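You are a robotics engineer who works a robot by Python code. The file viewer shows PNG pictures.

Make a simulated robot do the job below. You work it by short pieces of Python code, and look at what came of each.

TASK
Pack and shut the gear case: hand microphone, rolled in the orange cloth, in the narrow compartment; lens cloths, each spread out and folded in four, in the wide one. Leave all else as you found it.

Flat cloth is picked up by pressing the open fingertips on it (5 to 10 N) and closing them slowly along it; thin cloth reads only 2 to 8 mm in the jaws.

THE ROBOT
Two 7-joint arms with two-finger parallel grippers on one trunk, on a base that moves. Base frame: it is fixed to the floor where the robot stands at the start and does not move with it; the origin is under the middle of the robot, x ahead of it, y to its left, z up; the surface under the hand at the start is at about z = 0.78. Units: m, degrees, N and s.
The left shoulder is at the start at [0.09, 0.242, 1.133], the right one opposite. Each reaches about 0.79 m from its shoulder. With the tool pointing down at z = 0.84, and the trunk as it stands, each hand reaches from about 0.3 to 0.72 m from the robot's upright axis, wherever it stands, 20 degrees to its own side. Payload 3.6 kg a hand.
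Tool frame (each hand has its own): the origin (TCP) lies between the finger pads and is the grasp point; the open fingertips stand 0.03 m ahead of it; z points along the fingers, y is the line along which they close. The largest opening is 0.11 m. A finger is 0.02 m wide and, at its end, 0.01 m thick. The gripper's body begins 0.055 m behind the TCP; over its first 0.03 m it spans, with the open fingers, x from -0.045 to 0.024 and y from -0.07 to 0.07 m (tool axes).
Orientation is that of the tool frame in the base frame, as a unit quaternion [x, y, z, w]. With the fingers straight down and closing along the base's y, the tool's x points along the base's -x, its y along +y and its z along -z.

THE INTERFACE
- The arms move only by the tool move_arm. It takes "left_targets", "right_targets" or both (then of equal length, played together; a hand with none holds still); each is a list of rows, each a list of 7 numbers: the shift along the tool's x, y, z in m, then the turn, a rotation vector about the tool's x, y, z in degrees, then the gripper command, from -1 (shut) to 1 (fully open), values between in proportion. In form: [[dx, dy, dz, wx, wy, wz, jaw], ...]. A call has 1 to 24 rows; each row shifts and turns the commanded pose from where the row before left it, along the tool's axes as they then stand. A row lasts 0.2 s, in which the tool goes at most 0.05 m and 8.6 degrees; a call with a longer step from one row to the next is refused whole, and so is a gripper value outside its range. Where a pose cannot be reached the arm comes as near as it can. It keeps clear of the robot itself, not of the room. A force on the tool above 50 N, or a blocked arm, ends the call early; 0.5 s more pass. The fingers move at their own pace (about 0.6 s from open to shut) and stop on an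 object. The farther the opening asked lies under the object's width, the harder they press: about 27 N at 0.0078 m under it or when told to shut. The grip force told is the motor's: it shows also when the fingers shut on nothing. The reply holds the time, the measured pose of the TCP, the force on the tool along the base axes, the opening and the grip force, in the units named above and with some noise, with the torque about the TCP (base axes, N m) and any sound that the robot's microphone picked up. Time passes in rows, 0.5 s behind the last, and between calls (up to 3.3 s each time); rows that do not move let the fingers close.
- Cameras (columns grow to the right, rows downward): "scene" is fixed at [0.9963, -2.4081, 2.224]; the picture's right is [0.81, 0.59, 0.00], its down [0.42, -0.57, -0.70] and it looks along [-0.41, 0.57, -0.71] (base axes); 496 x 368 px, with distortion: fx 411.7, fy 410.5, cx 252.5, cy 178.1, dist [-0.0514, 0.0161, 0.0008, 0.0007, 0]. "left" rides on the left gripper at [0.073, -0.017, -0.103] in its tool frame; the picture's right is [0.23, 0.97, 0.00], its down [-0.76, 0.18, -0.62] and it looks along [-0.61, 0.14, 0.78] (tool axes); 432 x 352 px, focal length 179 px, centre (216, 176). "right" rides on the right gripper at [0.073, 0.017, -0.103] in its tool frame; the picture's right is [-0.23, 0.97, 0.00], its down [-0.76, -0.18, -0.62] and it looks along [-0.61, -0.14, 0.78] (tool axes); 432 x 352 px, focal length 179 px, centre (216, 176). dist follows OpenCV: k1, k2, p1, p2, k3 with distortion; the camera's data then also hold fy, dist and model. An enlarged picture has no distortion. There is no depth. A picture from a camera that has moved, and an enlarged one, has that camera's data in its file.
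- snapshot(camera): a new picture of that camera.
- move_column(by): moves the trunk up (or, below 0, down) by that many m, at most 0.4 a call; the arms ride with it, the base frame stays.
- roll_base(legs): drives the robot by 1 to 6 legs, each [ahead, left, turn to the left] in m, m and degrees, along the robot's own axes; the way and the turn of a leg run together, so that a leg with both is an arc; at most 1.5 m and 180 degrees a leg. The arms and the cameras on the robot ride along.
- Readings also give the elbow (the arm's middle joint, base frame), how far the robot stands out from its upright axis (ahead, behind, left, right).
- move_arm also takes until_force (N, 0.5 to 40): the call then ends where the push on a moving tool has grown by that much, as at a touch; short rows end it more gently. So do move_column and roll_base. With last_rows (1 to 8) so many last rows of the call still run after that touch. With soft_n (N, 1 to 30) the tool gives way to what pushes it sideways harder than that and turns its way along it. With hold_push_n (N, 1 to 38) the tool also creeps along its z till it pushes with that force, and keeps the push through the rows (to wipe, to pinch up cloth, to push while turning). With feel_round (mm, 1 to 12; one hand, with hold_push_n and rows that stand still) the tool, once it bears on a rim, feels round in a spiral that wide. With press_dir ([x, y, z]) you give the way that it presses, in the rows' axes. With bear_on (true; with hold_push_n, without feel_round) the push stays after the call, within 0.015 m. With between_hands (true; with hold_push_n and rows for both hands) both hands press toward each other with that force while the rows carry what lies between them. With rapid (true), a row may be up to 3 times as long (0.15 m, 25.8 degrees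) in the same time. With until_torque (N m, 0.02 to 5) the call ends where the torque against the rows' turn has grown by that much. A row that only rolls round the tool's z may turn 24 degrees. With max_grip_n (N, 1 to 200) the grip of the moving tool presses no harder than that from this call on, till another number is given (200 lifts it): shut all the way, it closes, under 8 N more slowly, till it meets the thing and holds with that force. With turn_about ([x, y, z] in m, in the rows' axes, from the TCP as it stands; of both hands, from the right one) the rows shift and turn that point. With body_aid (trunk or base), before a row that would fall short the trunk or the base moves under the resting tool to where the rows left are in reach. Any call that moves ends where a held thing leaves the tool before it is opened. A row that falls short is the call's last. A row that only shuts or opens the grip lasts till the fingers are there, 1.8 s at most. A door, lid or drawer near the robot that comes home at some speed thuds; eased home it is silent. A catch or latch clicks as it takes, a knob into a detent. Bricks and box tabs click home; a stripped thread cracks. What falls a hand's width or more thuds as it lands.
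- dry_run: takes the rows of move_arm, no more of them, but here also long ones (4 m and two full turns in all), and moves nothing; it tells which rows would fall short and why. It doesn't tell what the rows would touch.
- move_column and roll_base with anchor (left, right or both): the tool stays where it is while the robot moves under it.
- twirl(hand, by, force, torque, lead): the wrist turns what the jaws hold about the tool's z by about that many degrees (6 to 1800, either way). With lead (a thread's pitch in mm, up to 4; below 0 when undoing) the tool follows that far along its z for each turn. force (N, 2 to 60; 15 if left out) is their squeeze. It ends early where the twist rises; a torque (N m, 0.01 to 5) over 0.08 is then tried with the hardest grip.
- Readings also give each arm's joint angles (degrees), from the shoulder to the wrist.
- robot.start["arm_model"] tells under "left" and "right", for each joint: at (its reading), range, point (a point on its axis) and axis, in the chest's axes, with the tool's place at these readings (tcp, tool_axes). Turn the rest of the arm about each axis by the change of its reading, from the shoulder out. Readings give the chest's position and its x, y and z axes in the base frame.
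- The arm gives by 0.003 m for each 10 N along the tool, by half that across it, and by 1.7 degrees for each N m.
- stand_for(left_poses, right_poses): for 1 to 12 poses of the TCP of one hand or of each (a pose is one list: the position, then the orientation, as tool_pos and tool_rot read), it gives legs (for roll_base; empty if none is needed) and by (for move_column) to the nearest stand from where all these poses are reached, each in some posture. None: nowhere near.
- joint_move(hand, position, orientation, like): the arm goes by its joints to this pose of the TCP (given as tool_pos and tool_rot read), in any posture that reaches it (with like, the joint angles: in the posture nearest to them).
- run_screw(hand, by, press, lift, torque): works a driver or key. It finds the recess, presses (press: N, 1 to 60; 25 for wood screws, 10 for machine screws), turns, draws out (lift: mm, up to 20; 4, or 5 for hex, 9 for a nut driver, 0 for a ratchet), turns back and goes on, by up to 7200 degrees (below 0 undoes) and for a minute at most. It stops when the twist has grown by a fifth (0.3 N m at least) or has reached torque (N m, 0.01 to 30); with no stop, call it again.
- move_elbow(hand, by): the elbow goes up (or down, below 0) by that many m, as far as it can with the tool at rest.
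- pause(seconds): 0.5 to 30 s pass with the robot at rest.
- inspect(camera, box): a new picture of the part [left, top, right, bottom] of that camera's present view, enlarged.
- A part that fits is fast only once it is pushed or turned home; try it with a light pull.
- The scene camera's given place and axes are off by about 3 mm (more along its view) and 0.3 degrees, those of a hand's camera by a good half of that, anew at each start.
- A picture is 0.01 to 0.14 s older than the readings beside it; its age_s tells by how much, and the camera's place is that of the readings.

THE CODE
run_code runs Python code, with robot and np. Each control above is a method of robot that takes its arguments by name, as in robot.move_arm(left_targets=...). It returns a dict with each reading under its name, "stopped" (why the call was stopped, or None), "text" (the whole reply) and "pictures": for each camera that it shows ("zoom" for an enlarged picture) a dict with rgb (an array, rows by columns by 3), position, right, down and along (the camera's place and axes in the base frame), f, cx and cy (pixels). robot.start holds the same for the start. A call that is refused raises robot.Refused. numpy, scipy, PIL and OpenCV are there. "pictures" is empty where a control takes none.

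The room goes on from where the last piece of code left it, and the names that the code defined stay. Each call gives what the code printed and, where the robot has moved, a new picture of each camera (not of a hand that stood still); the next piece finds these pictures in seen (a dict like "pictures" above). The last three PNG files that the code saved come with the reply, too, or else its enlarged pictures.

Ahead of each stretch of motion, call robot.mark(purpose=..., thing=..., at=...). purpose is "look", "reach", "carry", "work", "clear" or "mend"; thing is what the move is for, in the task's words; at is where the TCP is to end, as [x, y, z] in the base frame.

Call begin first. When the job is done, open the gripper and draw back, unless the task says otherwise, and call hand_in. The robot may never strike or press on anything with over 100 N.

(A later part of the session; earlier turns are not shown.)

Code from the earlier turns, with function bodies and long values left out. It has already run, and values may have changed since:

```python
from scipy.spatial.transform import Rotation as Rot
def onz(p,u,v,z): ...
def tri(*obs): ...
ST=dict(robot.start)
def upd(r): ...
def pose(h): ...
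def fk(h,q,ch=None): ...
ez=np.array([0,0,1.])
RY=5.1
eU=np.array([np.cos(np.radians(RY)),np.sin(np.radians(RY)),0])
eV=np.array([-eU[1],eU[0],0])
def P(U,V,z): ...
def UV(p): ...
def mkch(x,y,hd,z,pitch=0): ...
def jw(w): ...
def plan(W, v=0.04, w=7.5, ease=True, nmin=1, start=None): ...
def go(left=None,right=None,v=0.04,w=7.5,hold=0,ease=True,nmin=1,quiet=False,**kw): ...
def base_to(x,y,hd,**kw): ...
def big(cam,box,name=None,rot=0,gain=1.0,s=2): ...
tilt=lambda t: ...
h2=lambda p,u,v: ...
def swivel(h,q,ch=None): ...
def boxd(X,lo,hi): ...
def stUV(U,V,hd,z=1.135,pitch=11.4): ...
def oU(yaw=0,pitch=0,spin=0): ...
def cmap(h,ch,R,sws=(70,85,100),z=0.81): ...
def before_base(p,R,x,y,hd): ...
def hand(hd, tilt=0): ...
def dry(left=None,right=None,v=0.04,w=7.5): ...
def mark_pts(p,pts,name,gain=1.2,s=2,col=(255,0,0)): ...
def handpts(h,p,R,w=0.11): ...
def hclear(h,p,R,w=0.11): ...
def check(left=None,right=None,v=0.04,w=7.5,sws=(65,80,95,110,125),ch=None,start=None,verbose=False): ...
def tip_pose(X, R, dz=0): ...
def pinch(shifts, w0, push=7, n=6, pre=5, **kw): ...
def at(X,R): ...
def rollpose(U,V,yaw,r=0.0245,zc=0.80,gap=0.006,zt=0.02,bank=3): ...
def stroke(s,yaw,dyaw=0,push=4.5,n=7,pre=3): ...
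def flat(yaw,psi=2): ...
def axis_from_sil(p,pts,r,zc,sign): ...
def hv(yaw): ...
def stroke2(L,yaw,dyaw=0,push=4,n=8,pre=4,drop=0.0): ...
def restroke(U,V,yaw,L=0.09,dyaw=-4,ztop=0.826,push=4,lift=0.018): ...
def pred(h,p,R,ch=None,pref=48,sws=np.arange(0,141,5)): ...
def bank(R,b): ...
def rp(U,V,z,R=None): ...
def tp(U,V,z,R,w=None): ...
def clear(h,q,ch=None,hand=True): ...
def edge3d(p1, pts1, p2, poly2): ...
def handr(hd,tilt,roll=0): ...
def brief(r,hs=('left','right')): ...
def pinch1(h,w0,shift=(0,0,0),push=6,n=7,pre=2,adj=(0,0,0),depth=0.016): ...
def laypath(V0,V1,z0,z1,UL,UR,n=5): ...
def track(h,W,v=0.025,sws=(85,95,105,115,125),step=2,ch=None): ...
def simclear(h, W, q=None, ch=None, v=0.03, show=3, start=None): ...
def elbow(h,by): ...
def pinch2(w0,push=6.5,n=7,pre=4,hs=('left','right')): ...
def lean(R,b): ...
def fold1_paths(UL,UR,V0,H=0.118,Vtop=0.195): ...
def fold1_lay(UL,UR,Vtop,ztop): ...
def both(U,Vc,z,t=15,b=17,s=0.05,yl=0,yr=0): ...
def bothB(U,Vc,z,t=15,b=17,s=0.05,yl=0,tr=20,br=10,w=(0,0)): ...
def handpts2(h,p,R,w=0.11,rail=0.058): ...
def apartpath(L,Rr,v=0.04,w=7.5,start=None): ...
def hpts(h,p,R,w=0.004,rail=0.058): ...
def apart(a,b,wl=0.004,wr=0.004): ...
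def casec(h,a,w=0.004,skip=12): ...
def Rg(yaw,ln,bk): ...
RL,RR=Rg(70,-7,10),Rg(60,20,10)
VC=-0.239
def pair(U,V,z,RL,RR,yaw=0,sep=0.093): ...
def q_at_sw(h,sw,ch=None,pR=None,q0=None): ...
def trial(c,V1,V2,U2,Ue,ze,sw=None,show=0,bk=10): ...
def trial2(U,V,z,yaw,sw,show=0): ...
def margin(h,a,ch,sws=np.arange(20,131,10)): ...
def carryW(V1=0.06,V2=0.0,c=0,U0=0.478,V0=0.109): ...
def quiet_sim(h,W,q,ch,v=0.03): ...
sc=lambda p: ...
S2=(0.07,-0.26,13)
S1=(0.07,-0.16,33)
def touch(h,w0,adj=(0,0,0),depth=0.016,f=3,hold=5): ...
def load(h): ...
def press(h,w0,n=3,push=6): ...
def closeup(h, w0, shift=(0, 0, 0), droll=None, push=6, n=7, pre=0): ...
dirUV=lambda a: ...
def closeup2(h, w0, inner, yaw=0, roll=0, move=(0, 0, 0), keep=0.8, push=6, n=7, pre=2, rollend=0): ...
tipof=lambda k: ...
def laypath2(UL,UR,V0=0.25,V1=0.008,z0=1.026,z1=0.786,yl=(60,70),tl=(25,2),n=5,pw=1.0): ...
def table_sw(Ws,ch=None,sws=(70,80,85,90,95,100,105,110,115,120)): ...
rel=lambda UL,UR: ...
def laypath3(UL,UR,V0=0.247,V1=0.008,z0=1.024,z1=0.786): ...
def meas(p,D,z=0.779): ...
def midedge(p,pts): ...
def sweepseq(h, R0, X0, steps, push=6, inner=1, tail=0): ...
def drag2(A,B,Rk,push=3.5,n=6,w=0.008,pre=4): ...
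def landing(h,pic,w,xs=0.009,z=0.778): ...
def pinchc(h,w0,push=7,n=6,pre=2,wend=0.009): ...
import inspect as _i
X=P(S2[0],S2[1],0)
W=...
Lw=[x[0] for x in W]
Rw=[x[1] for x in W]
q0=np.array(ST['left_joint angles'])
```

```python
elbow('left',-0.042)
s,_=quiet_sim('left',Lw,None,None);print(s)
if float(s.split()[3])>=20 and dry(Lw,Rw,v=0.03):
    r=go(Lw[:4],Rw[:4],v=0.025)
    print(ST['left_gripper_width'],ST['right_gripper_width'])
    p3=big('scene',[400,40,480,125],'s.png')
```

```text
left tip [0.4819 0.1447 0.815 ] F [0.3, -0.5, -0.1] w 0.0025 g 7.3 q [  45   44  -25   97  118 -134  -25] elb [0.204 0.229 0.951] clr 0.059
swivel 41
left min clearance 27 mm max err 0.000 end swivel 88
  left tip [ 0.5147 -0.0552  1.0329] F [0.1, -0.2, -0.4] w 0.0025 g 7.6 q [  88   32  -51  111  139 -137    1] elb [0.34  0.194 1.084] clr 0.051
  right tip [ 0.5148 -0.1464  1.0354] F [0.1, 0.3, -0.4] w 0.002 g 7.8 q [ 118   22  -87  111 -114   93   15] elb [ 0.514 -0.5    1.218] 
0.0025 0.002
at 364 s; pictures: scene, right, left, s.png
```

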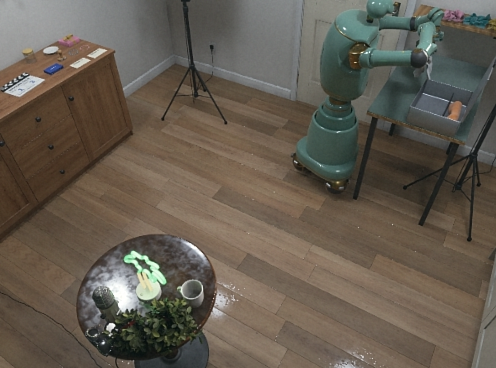

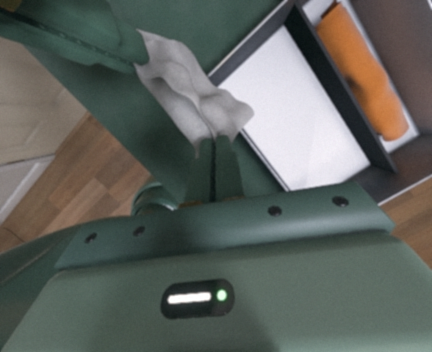

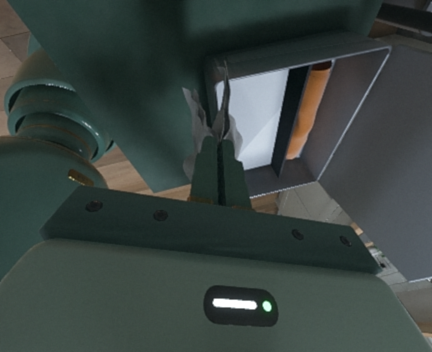

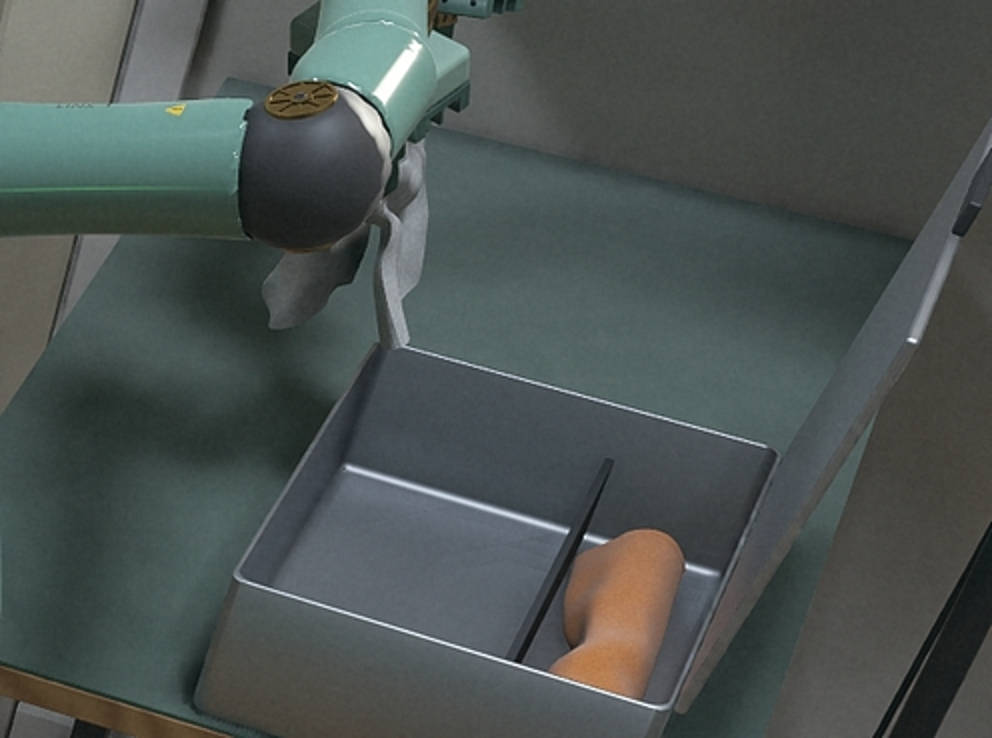

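```python
pl=big('left',[140,40,290,200],'l.png',gain=1.5)
pr=big('right',[120,10,280,170],'r.png',gain=1.3)
ps=big('scene',[415,50,445,85],'s.png',gain=1.4)
```

```text
at 364 s; pictures: l.png, r.png, s.png
```

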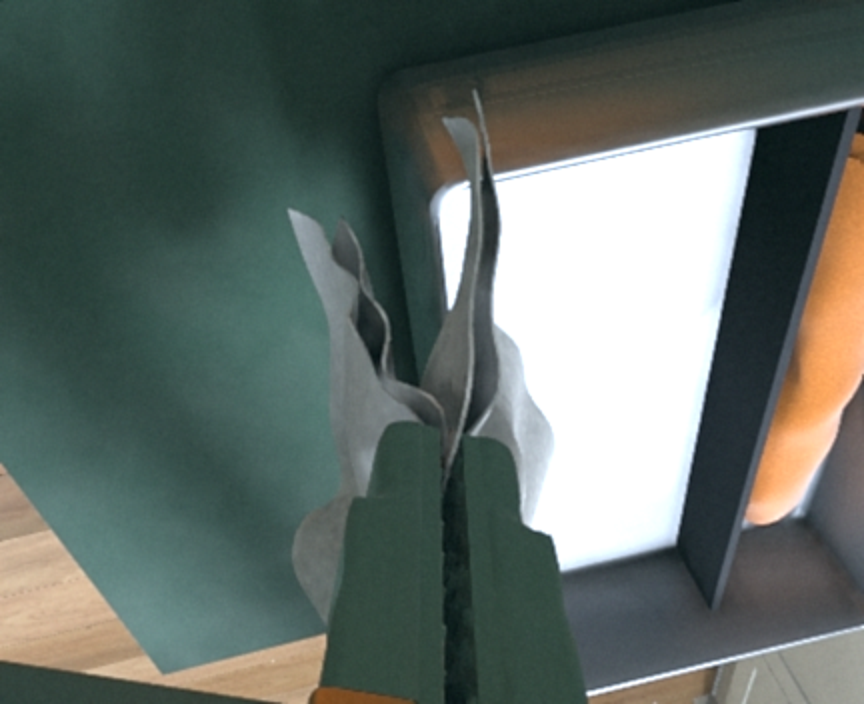

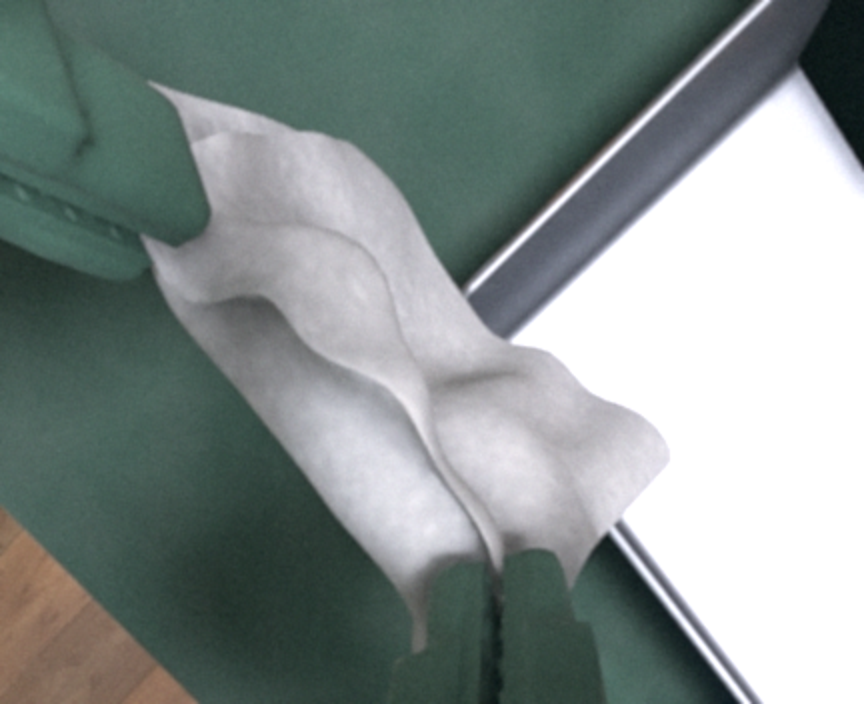

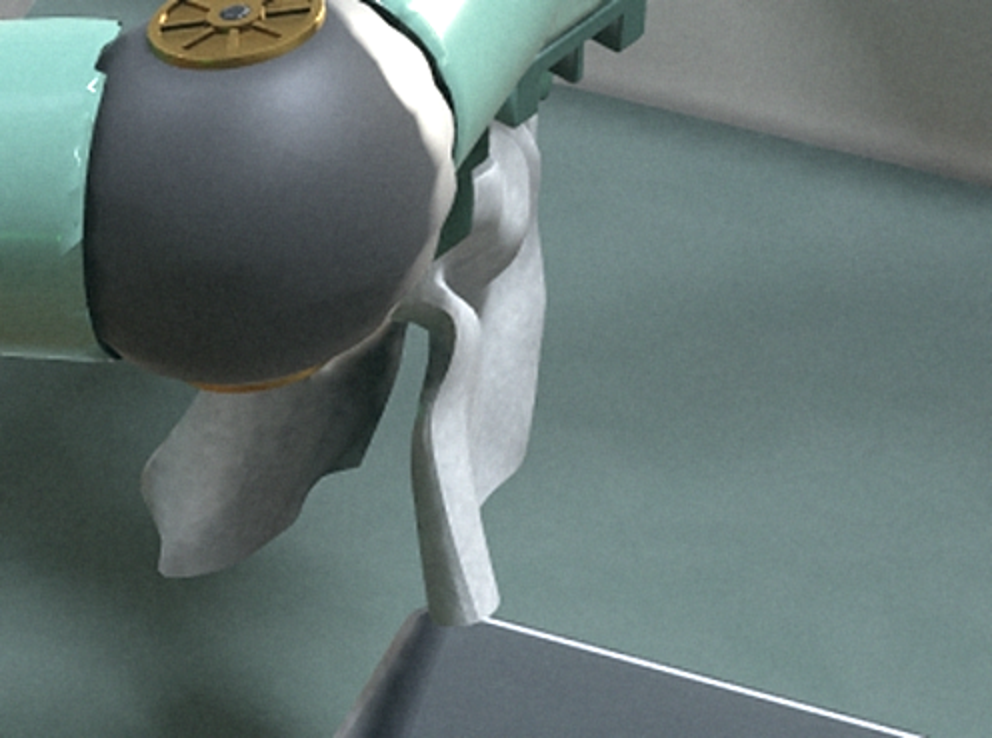

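```python
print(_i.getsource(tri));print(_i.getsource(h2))
def ray_len(pic,u,v,G,L):
    p,uu,vv=h2(pic,u,v);X0=np.array(p['position']);X1=onz(p,uu,vv,0.5);d=(X1-X0)/np.linalg.norm(X1-X0)
    b=d@(X0-G);c=(X0-G)@(X0-G)-L*L;s=b*b-c
    return [np.round(UV(X0+d*(-b+k*np.sqrt(max(s,0)))),3) for k in(-1,1)]
GL=tipof('left') if callable(tipof) else None
```

```text
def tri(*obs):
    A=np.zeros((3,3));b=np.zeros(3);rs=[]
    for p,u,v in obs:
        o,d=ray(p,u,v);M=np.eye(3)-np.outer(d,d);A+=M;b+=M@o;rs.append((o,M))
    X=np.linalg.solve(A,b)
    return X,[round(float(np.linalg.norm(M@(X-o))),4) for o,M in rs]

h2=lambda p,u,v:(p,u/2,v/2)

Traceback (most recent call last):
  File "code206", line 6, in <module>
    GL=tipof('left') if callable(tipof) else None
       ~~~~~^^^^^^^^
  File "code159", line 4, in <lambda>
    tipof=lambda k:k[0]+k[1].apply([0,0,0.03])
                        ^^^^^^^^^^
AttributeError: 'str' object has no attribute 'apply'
at 364 s; pictures: none, as the robot has not moved
```

```python
GL=tipof(pose('left'));GR=tipof(pose('right'))
X,e=tri(h2(ps,450,620),h2(pr,668,455));print('far spine',np.round(UV(X),3),e)
X,e=tri(h2(pl,476,90),h2(pr,150,83));print('far open',np.round(UV(X),3),e)
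X,e=tri(h2(pl,290,210),h2(ps,358,465));print('near open',np.round(UV(X),3),e)
X,e=tri(h2(pl,296,555),h2(ps,165,572));print('near spine',np.round(UV(X),3),e)
print(ray_len(ps,165,572,GR,0.127),ray_len(ps,450,620,GR,0.127))
print(ray_len(pl,290,210,GL,0.127),ray_len(pl,476,90,GL,0.127))
```

```text
far spine [ 0.56  -0.153  0.929] [0.0048, 0.0048]
far open [ 0.53  -0.012  0.985] [0.0083, 0.0083]
near open [ 0.502 -0.055  0.914] [0.0059, 0.0059]
near spine [ 0.471 -0.174  0.933] [0.0077, 0.0077]
[array([ 0.49 , -0.257,  0.978]), array([ 0.475, -0.144,  0.915])] [array([ 0.565, -0.25 ,  0.982]), array([ 0.553, -0.13 ,  0.915])]
[array([0.504, 0.037, 1.12 ]), array([ 0.495, -0.059,  0.907])] [array([0.511, 0.039, 1.118]), array([ 0.552, -0.036,  0.913])]
at 364 s; pictures: none, as the robot has not moved
```

```python
def layW(dz=0,V=VC,sep=0.094,Uend=0.679):
    return [pair(0.53,V,0.94,Rg(70,-10,10),Rg(60,19,10),0,sep),pair(0.58,V,0.897,Rg(70,-8,8),Rg(60,20,8),0,sep),pair(0.617,V,0.852+dz*.5,Rg(70,-7,6),Rg(60,20,6),0,sep),pair(0.643,V,0.824+dz,Rg(70,-7,7),Rg(60,20,7),0,sep),pair(Uend,V,0.797+dz,RL,RR,0,sep)]
W=[pair(0.485,-0.17,1.02,Rg(70,-12,10),Rg(60,18,10)),pair(0.482,VC+0.008,0.975,Rg(70,-11,10),Rg(60,19,10))]+layW()
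Lw=[x[0] for x in W];Rw=[x[1] for x in W]
for a,b in W: print(np.round(UV(tipof(a)),3),'case L %.3f R %.3f apart %.3f'%(casec('left',a),casec('right',b),apart(a,b)))
rows,PO=plan({'left':Lw,'right':Rw},0.02)
print(np.round([min(casec('left',a),casec('right',b)) for a,b in zip(PO['left'],PO['right'])],3))
simclear('left',Lw);simclear('right',Rw)
print(robot.dry_run(**{h+'_targets':R for h,R in plan({'left':Lw,'right':Rw},0.03)[0].items()})['text'])
```

```text
[ 0.485 -0.123  1.02 ] case L 0.219 R 0.200 apart 0.023
[ 0.482 -0.184  0.975] case L 0.177 R 0.154 apart 0.024
[ 0.53  -0.192  0.94 ] case L 0.132 R 0.115 apart 0.023
[ 0.58  -0.192  0.897] case L 0.082 R 0.073 apart 0.024
[ 0.617 -0.192  0.852] case L 0.043 R 0.033 apart 0.024
[ 0.643 -0.192  0.824] case L 0.028 R 0.023 apart 0.024
[ 0.679 -0.192  0.797] case L 0.016 R 0.017 apart 0.024
[0.212 0.21  0.207 0.202 0.196 0.187 0.174 0.161 0.149 0.135 0.123 0.111 0.1   0.088 0.075 0.062 0.049 0.037 0.023 0.021 0.027 0.021 0.016]
   0 [ 0.5  -0.06  1.06] err0.000 sw76 clr56 [  88   30  -52  113  139 -136    4] [0.34 0.19 1.09]
   3 [ 0.48 -0.15  1.04] err0.000 sw91 clr106 [  89   20  -60  117  132 -133   16] [0.38 0.14 1.08]
   6 [ 0.51 -0.18  0.98] err0.000 sw85 clr157 [  81   11  -62  108  118 -133   12] [0.39 0.09 1.03]
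   9 [ 0.58 -0.19  0.92] err0.000 sw71 clr213 [  73    2  -57   87  103 -133   -7] [0.38 0.04 1.  ]
   12 [ 0.64 -0.19  0.85] err0.000 sw60 clr253 [  70   -7  -53   63   83 -118  -32] [ 0.38 -0.    0.98]
   14 [ 0.67 -0.19  0.83] err0.000 sw60 clr266 [  72  -11  -53   48   73 -103  -46] [ 0.39 -0.03  1.  ]
left min clearance 56 mm max err 0.000 end swivel 60
   0 [ 0.5  -0.17  1.06] err0.000 sw125 clr493 [ 118   24  -87  114 -114   93   16] [ 0.51 -0.51  1.22]
   3 [ 0.48 -0.25  1.04] err0.000 sw117 clr564 [ 116   39  -86  131 -115   92   19] [ 0.5  -0.59  1.2 ]
   6 [ 0.49 -0.29  0.99] err0.000 sw104 clr604 [ 110   50  -91  136 -121   86   15] [ 0.48 -0.64  1.16]
   9 [ 0.57 -0.3   0.93] err0.000 sw98 clr608 [ 102   50  -95  121 -120   77    2] [ 0.48 -0.64  1.13]
   12 [ 0.62 -0.3   0.87] err0.000 sw97 clr609 [  95   46  -97  105 -116   70   -7] [ 0.49 -0.62  1.1 ]
   15 [ 0.67 -0.3   0.82] err0.000 sw96 clr613 [  90   41  -97   91 -116   62  -14] [ 0.5  -0.6   1.08]
right min clearance 493 mm max err 0.000 end swivel 96
every row is in reach
at 364 s; pictures: scene
```

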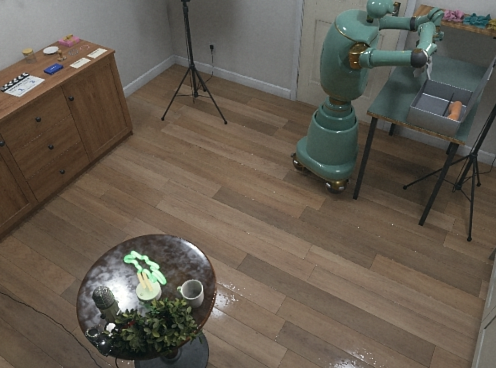

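```python
robot.mark(purpose="carry",thing="grey lens cloth",at=[float(x) for x in P(0.679,VC,0.827)])
r=go(Lw[:4],Rw[:4],v=0.02)
print(ST['left_gripper_width'],ST['right_gripper_width'])
p3=big('scene',[400,65,470,135],'s.png',gain=1.3);pl=big('left',[40,40,340,280],'l.png');pr=big('right',[40,0,340,260],'r.png')
```

```text
left tip [ 0.5814 -0.192   0.897 ] F [0.4, -0.5, -0.2] w 0.0028 g 7.7 q [  76    4  -60   88  105 -131   -6] elb [0.387 0.051 1.007] clr 0.203
  right tip [ 0.5806 -0.2859  0.8966] F [-0.1, 0.4, -0.2] w 0.002 g 7.1 q [ 101   50  -95  118 -120   77    0] elb [ 0.483 -0.641  1.125] 
0.0028 0.002
at 368 s; pictures: scene, right, left, s.png, l.png, r.png
```

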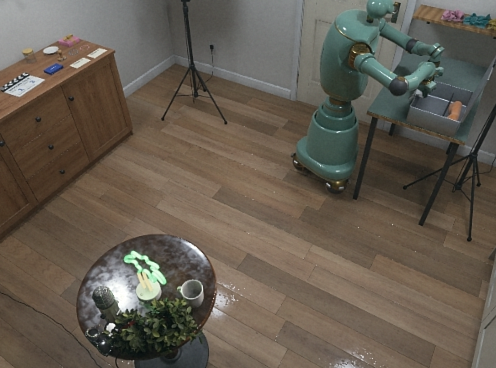

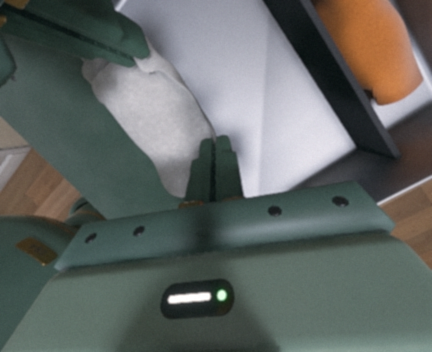

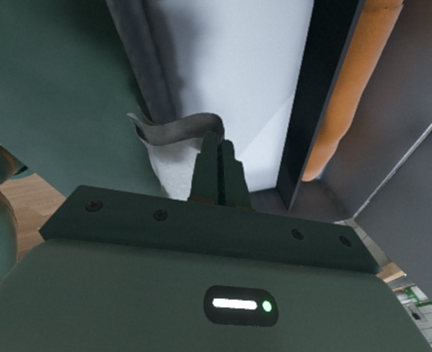

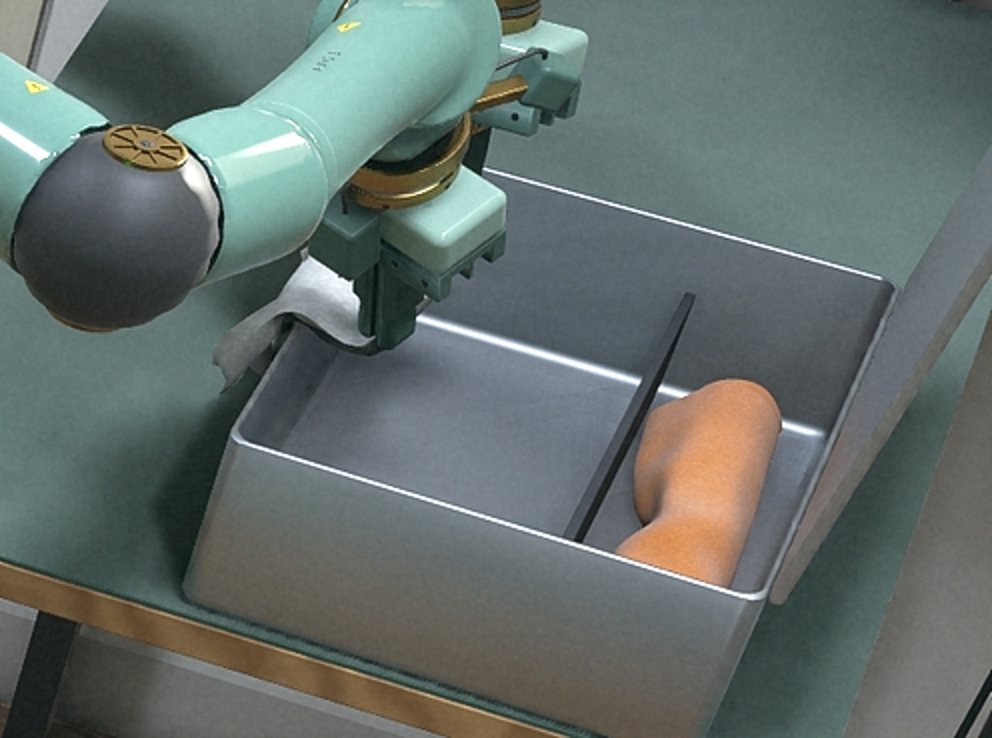

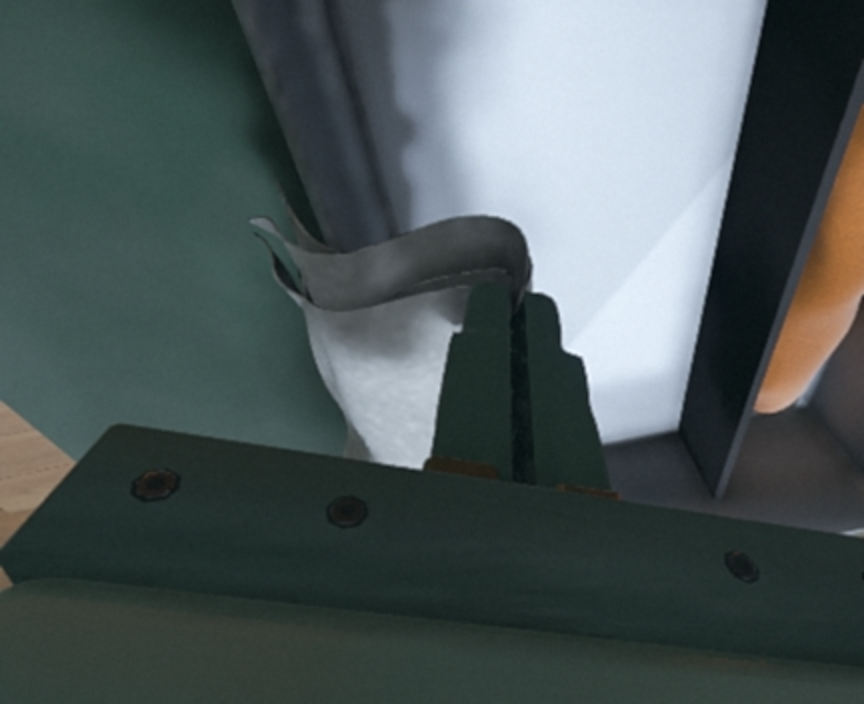

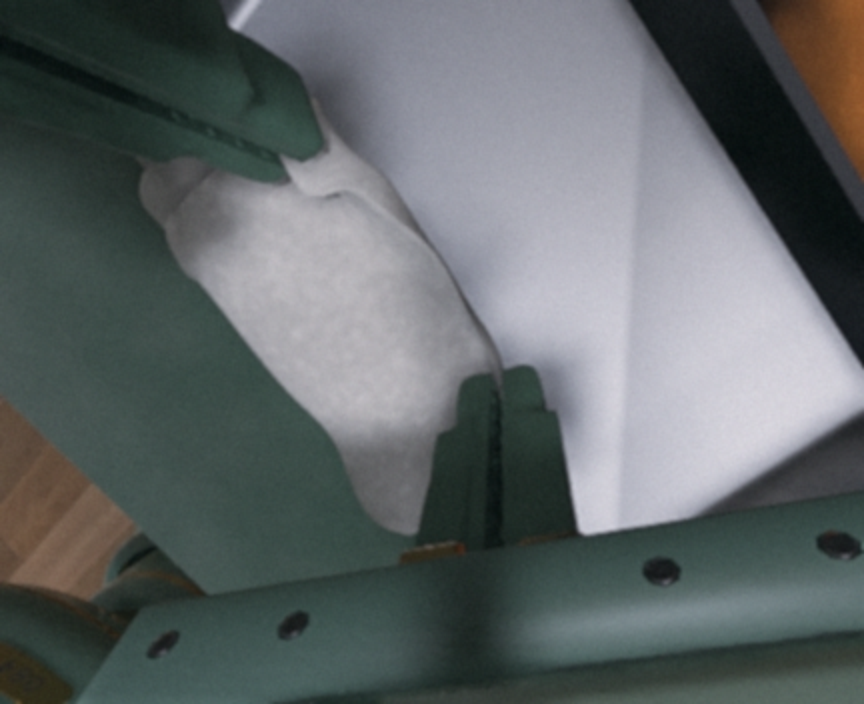

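```python
r=go(Lw[4:],Rw[4:],v=0.012,until_force=6)
print(ST['left_gripper_width'],ST['right_gripper_width'])
p3=big('scene',[405,75,470,135],'s.png',gain=1.3);pl=big('left',[20,40,340,280],'l.png',gain=1.3);pr=big('right',[20,0,340,260],'r.png')
```

```text
left tip [ 0.6795 -0.1923  0.7983] F [-1.0, -0.8, 0.9] w 0.0031 g 8.8 q [  73  -10  -56   49   75 -101  -45] elb [ 0.39  -0.02   1.001] clr 0.262
  right tip [ 0.6786 -0.2847  0.7974] F [-1.1, -0.1, 1.5] w 0.0022 g 8.1 q [  89   41  -95   91 -117   63  -15] elb [ 0.497 -0.601  1.072] 
0.0031 0.0022
at 374 s; pictures: scene, right, left, s.png, l.png, r.png
```

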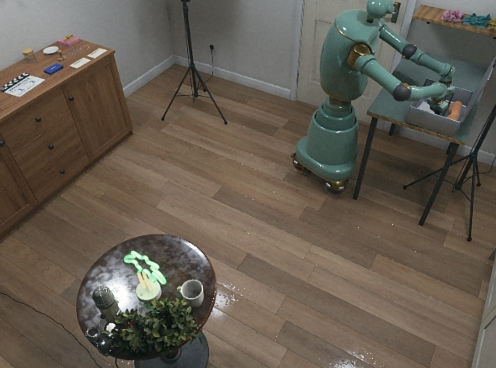

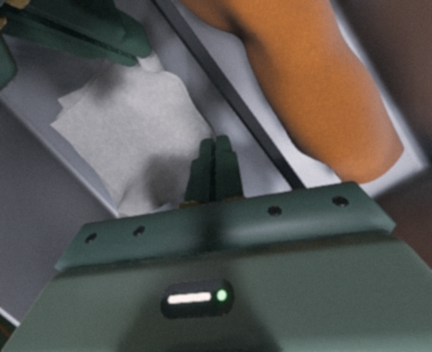

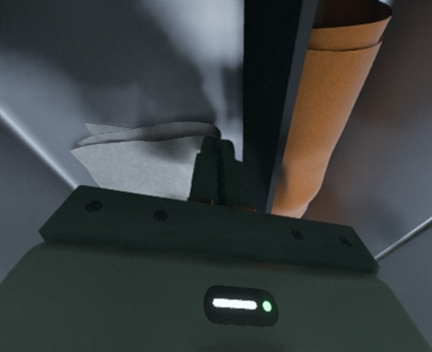

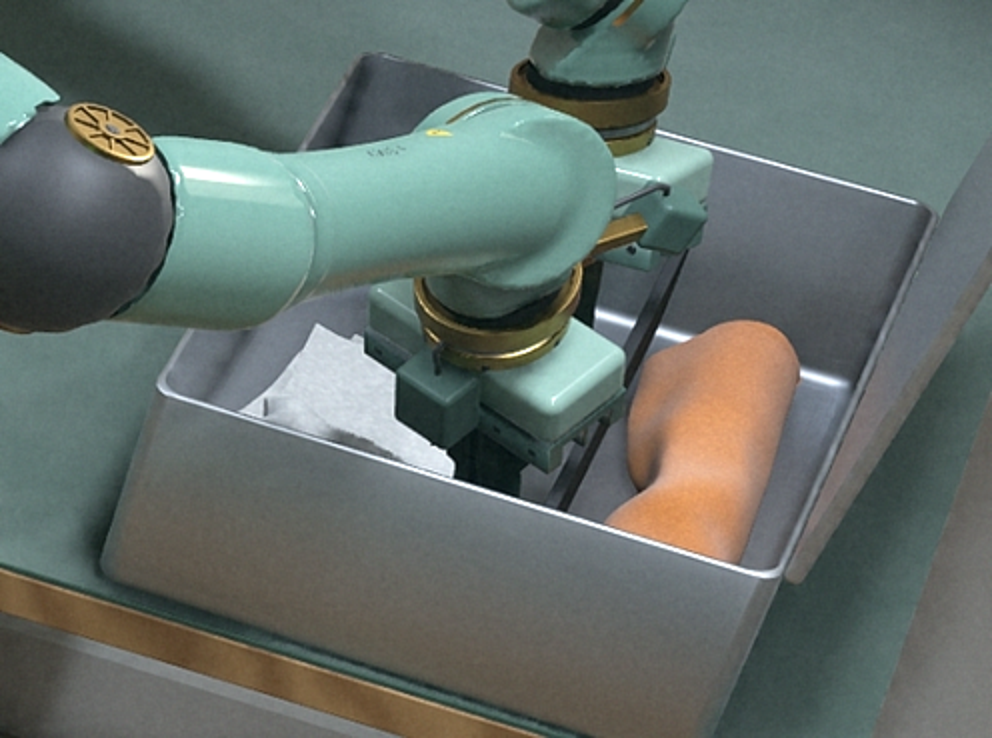

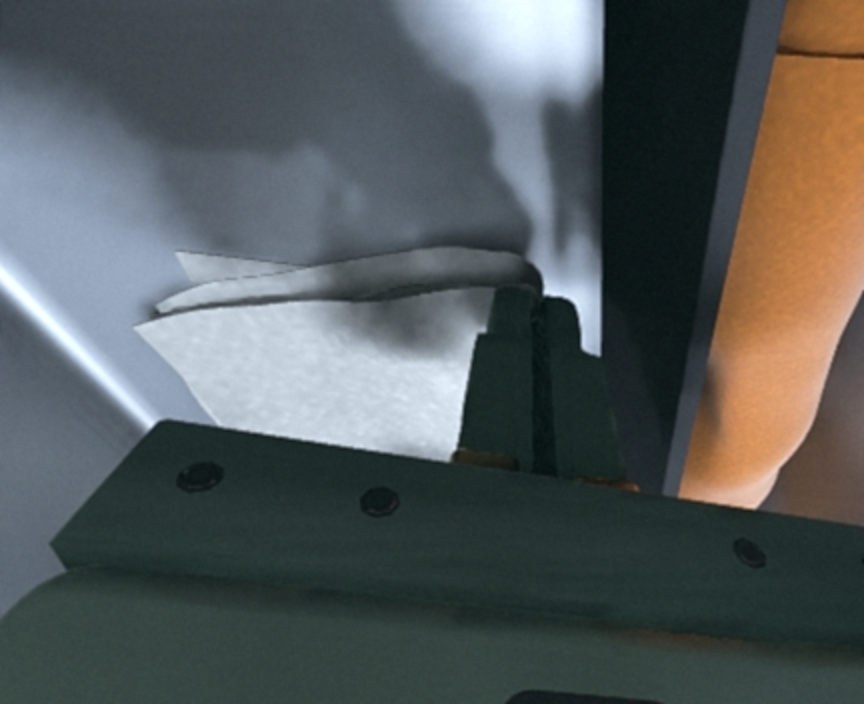

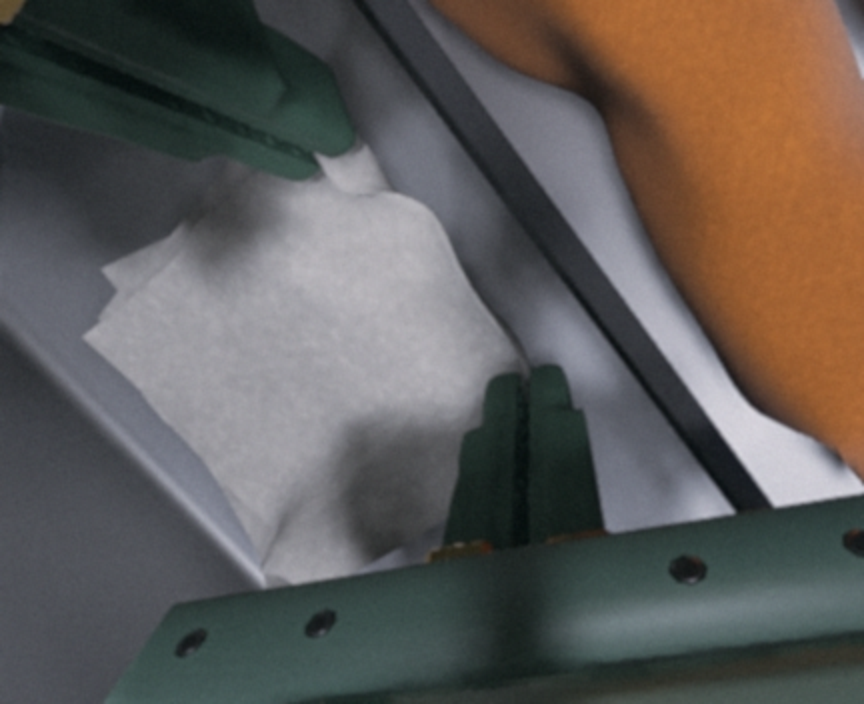

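```python
def setw(W,w): return [tuple((x[0],x[1],jw(w)) for x in pr_) for pr_ in W]
def outW(dz=0,V=VC,sep=0.094):
    return setw([pair(0.682,V,0.798+dz,RL,RR,0,sep)],0.012)+setw([pair(0.686,V,0.812+dz,RL,RR,0,sep+0.004)],0.014)+setw([pair(0.68,V,0.87,RL,RR,0,sep+0.01),pair(0.62,V,0.97,Rg(66,-9,10),Rg(60,20,10),0,0.125)],0.016)
W=outW();Lw=[x[0] for x in W];Rw=[x[1] for x in W]
for a,b in W: print(np.round(UV(tipof(a)),3),'case L %.3f R %.3f apart %.3f'%(casec('left',a,0.016),casec('right',b,0.016),apart(a,b,0.016,0.016)))
if dry(Lw,Rw):
    robot.mark(purpose="clear",thing="grey lens cloth",at=[float(x) for x in P(0.62,VC,1.0)])
    go(Lw[:1],Rw[:1],v=0.005,nmin=2,hold=1,quiet=True)
    r=go(Lw[1:],Rw[1:],v=0.025)
    p3=big('scene',[405,75,470,135],'s.png',gain=1.3);pl=big('left',[100,40,340,240],'l.png',gain=1.3);pr=big('right',[100,20,340,220],'r.png')
```

```text
[ 0.682 -0.192  0.798] case L 0.017 R 0.016 apart 0.024
[ 0.686 -0.19   0.812] case L 0.031 R 0.025 apart 0.026
[ 0.68  -0.187  0.87 ] case L 0.078 R 0.054 apart 0.029
[ 0.62  -0.176  0.97 ] case L 0.153 R 0.145 apart 0.048
  left tip [ 0.6196 -0.176   0.9695] F [-0.4, 0.0, 0.0] w 0.0148 g 0.0 q [  84    1  -54   80  111 -136  -12] elb [0.404 0.045 1.052] clr 0.201
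  right tip [ 0.6193 -0.3007  0.9695] F [0.0, -0.4, -0.2] w 0.0162 g 0.1 q [ 109   51  -92  112 -112   83  -10] elb [ 0.478 -0.646  1.16 ] 
at 377 s; pictures: scene, right, left, s.png, l.png, r.png
```

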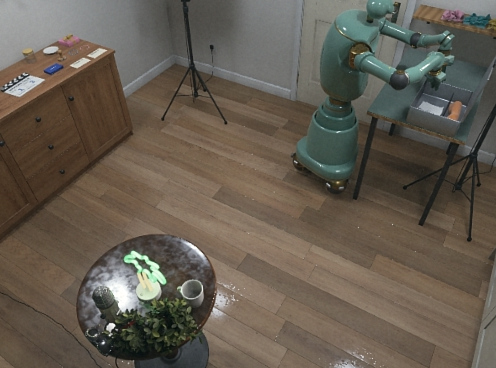

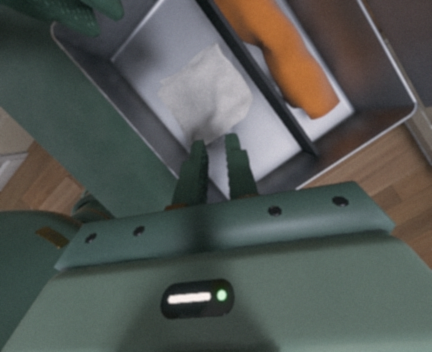

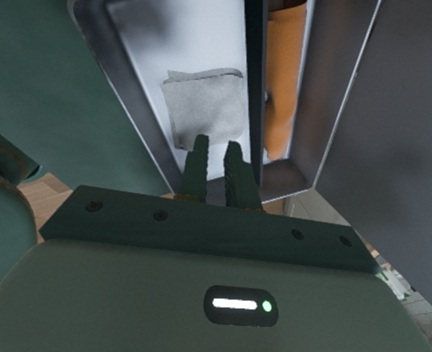

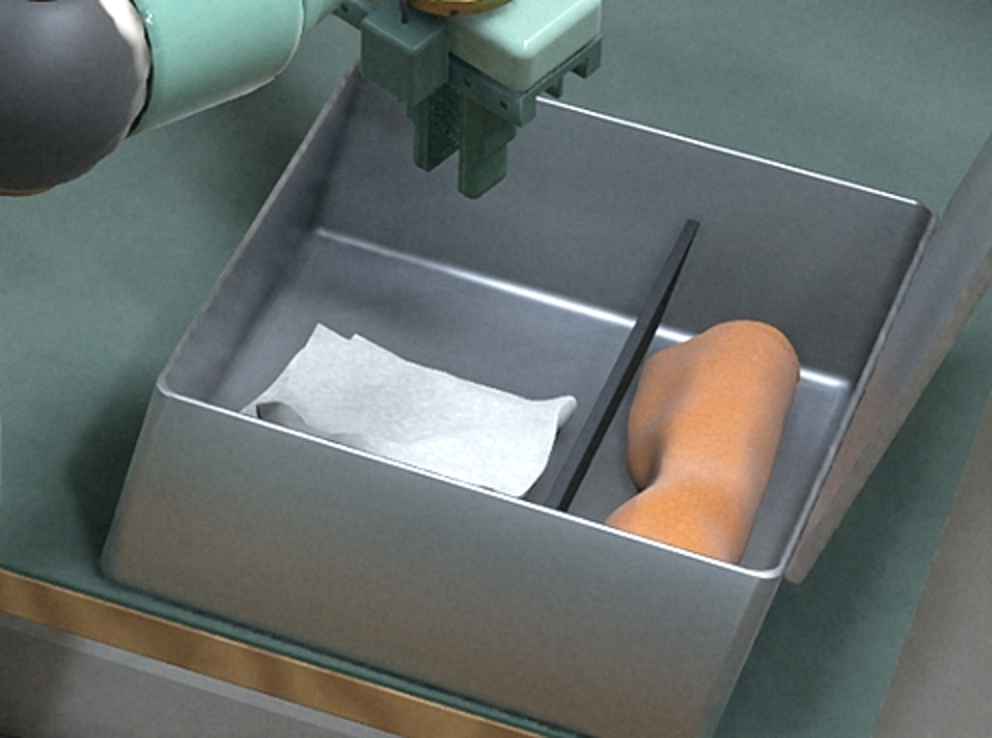

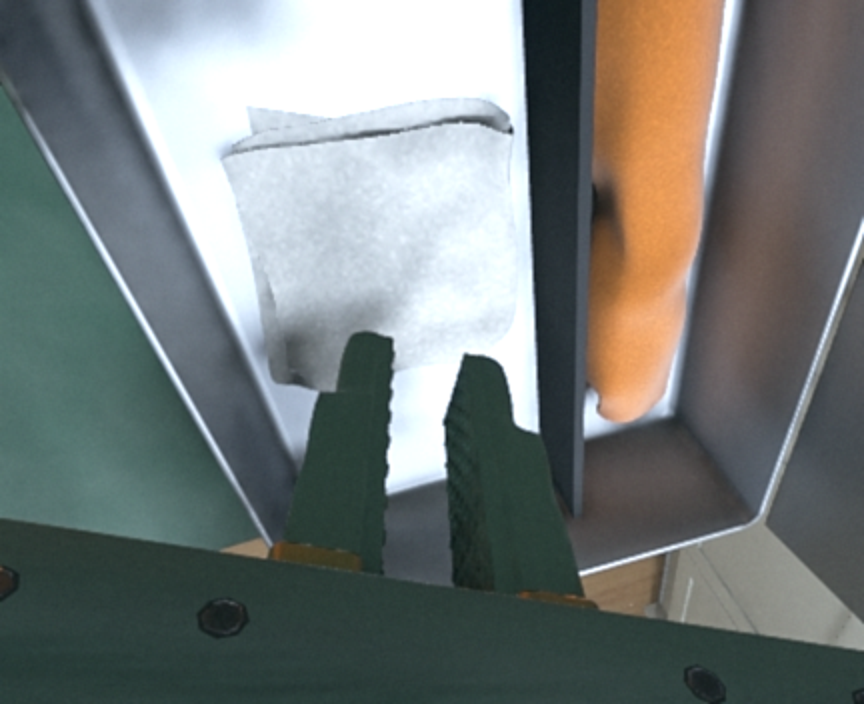

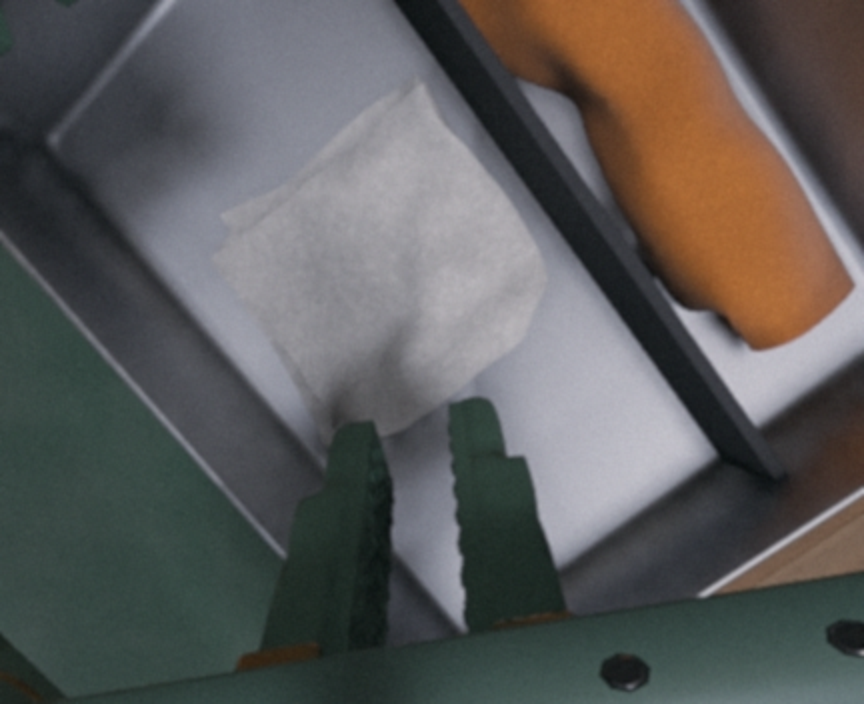

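```python
psh=big('scene',[438,4,496,40],'s.png',gain=1.3)
print(ST['robot x, y, heading'],ST['chest'] if 'chest' in ST else [k for k in ST])
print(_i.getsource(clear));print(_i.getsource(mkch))
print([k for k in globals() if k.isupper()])
```

```text
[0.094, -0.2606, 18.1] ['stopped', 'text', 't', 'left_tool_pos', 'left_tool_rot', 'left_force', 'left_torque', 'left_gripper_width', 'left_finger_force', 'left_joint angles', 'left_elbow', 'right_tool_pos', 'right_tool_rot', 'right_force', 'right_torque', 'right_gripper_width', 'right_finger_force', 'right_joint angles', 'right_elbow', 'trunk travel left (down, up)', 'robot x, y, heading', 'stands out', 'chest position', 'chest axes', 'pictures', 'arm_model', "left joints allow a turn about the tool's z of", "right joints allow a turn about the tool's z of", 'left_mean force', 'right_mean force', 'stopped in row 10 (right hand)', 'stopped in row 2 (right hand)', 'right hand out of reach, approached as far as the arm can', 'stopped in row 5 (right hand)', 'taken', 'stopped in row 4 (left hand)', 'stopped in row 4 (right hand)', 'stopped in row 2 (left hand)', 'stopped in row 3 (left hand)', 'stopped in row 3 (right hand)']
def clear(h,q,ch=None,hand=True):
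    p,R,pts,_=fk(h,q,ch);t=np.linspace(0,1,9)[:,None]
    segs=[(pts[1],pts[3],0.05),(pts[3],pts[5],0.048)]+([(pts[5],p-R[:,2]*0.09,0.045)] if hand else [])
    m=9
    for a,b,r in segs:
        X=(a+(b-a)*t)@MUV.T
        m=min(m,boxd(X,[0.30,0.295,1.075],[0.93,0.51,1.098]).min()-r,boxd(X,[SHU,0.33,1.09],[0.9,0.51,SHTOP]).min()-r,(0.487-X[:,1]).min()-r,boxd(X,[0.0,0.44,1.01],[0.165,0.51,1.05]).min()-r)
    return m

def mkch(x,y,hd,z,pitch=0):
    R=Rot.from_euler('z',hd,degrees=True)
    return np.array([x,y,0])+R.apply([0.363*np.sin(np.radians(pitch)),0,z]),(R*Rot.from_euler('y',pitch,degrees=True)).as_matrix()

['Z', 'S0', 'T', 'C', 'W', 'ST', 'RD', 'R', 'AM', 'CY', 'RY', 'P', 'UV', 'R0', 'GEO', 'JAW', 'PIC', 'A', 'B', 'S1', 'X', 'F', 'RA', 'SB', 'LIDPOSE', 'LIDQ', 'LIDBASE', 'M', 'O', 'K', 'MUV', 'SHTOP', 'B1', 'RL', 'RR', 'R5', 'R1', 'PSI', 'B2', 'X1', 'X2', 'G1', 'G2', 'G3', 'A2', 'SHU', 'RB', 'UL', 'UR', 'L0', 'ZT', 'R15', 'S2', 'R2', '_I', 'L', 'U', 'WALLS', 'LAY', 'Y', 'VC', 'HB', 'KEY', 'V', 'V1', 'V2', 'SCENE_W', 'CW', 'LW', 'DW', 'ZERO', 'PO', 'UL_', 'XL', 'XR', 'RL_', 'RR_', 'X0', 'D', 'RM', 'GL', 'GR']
at 377 s; pictures: s.png
```

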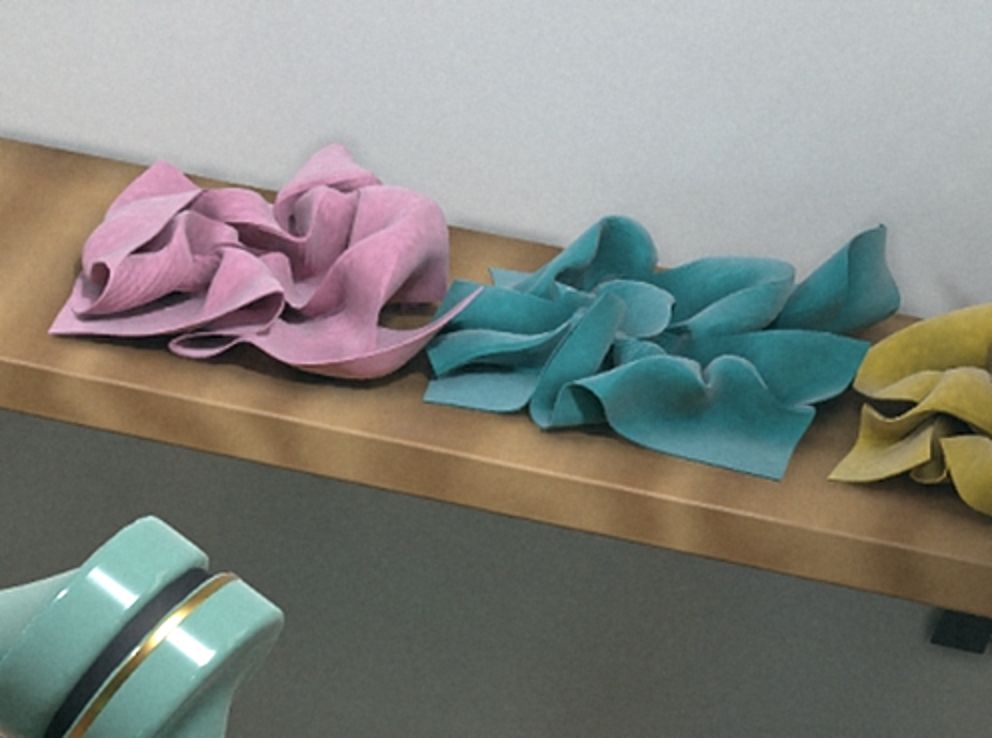

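```python
print(ST['chest position'],np.round(stUV(*S2)[0],3),np.round(ST['chest axes'],3),ST['trunk travel left (down, up)'])
XS1=P(S1[0],S1[1],0)
HL=tp(0.462,0.275,1.17,hand(52,34),0.031);HR=tp(0.605,0.265,1.17,hand(84,44),0.031)
bl=before_base(HL[0],HL[1],XS1[0],XS1[1],S1[2]+RY)+(HL[2],);br=before_base(HR[0],HR[1],XS1[0],XS1[1],S1[2]+RY)+(HR[2],)
print(np.round(UV(bl[0]),3),np.round(UV(br[0]),3))
ql=simclear('left',[bl]);qr=simclear('right',[br]);apartpath([bl],[br])
for a in np.linspace(0,1,6):
    s=np.array(S2)+(np.array(S1)-np.array(S2))*a;ch=stUV(*s)
    print(np.round(s,2),'%.0f %.0f'%(1000*clear('left',ql,ch,hand=False),1000*clear('left',ql,ch)),np.round(UV(fk('left',ql,ch)[2][3]),3))
ch1=stUV(*S1)
table_sw([HL,tp(0.472,0.335,1.10,hand(52,34))],ch1,sws=(40,50,60,70,80,90,100,110,120,130))
print(dry([bl],[br]))
```

```text
[0.1631, -0.2346, 1.1341] [ 0.161 -0.23   1.135] [[ 0.931  0.307 -0.199]
 [-0.313  0.95   0.   ]
 [ 0.189  0.062  0.98 ]] [-0.247, 0.516]
[ 0.573 -0.002  1.195] [ 0.709 -0.07   1.192]
   0 [ 0.61 -0.16  1.01] err0.000 sw76 clr193 [  86    3  -55   81  114 -138  -12] [0.4  0.05 1.06]
   3 [ 0.6  -0.11  1.07] err0.000 sw97 clr146 [ 102   13  -67   88  126 -138  -19] [0.4  0.1  1.14]
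   6 [ 0.58 -0.05  1.14] err0.000 sw111 clr140 [ 115   21  -75   93  131 -138  -31] [0.37 0.14 1.21]
   9 [ 0.57 -0.    1.19] err0.000 sw119 clr147 [ 124   28  -78   97  131 -138  -45] [0.34 0.17 1.25]
left min clearance 139 mm max err 0.000 end swivel 119
   0 [ 0.62 -0.3   1.01] err0.000 sw94 clr620 [ 110   49  -91  111 -112   83  -10] [ 0.48 -0.64  1.16]
   3 [ 0.64 -0.23  1.06] err0.000 sw99 clr578 [ 112   38  -87  100 -110   82   -9] [ 0.51 -0.59  1.18]
   6 [ 0.67 -0.17  1.11] err0.000 sw103 clr539 [ 115   27  -84   86 -108   80  -11] [ 0.52 -0.53  1.2 ]
   9 [ 0.7  -0.1   1.17] err0.000 sw107 clr504 [ 117   14  -81   67 -106   79  -17] [ 0.52 -0.46  1.22]
   11 [ 0.71 -0.07  1.19] err0.000 sw109 clr488 [ 119    7  -80   54 -105   78  -22] [ 0.51 -0.42  1.23]
right min clearance 488 mm max err 0.000 end swivel 109
apart [0.046 0.041 0.034 0.02  0.019 0.025 0.031 0.036 0.046 0.053]
[ 0.07 -0.26 13.  ] 146 146 [0.334 0.172 1.25 ]
[ 0.07 -0.24 17.  ] 125 125 [0.304 0.209 1.25 ]
[ 0.07 -0.22 21.  ] 113 113 [0.272 0.244 1.25 ]
[ 0.07 -0.2  25.  ] 115 115 [0.239 0.277 1.25 ]
[ 0.07 -0.18 29.  ] 129 129 [0.205 0.308 1.25 ]
[ 0.07 -0.16 33.  ] 101 101 [0.171 0.336 1.25 ]
[0.462 0.275 1.17 ] 110: 98(-149) 120:100(-134) 130:108(-121)
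[0.472 0.335 1.1  ] 80: 51(-150) 90: 72(-136) 100: 71(-124) 110: 76(-113) 120: 87(-102) 130:104(-91)
True
at 377 s; pictures: scene
```

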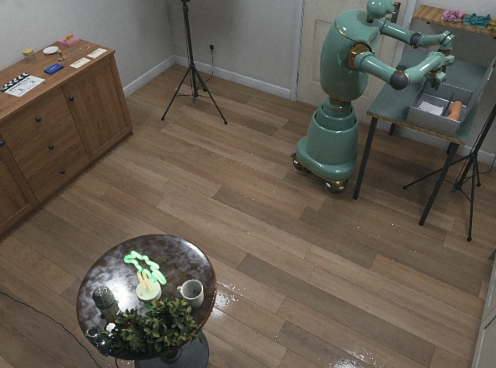

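```python
def mid(h,b,a=0.5,d=(0,0,0)):
    p,R=pose(h);return (p+(b[0]-p)*a+d[0]*eU+d[1]*eV+d[2]*ez,R*Rot.from_rotvec((R.inv()*b[1]).as_rotvec()*a),None)
Lw=[mid('left',bl,0.45,(-0.008,0.012,0)),bl];Rw=[mid('right',br,0.45,(0.012,-0.012,0)),br]
m=apartpath(Lw,Rw)
if m>0.028 and dry(Lw,Rw):
    robot.mark(purpose="reach",thing="pink lens cloth",at=[float(x) for x in HL[0]])
    go(Lw,Rw,v=0.045)
    cs=[clear('left',ST['left_joint angles'],stUV(*(np.array(S2)+(np.array(S1)-np.array(S2))*a))) for a in np.linspace(0,1,6)];print(np.round(cs,3))
    if min(cs)>0.04:
        base_to(XS1[0],XS1[1],S1[2]+RY)
        pl=big('left',[60,0,400,260],'l.png');pr=big('right',[60,0,400,260],'r.png')
```

```text
apart [0.052 0.054 0.048 0.044 0.049 0.054 0.055 0.053 0.052 0.053]
  left tip [0.5893 0.0074 1.1697] F [0.0, -0.6, -0.3] w 0.0308 g 0.0 q [ 123   27  -76   96  132 -141  -44] elb [0.339 0.167 1.242] clr 0.143
  right tip [ 0.7182 -0.0512  1.1696] F [-0.3, -0.4, 0.0] w 0.0314 g 0.0 q [ 119    6  -80   54 -104   78  -22] elb [ 0.506 -0.418  1.229] 
[0.142 0.12  0.107 0.108 0.122 0.101]
  left tip [0.4629 0.2781 1.1689] F [-0.3, 0.1, -0.2] w 0.0308 g 0.1 q [ 123   27  -76   97  131 -141  -44] elb [0.173 0.341 1.241] clr 0.095
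  right tip [0.6033 0.2679 1.1691] F [0.2, -0.1, 0.2] w 0.0314 g 0.0 q [ 119    6  -80   54 -104   78  -22] elb [ 0.532 -0.151  1.228] 
[0.0859, -0.1484, 38.3] [0.7, 0.29, 0.43, 0.32]
at 382 s; pictures: scene, right, left, l.png, r.png
```

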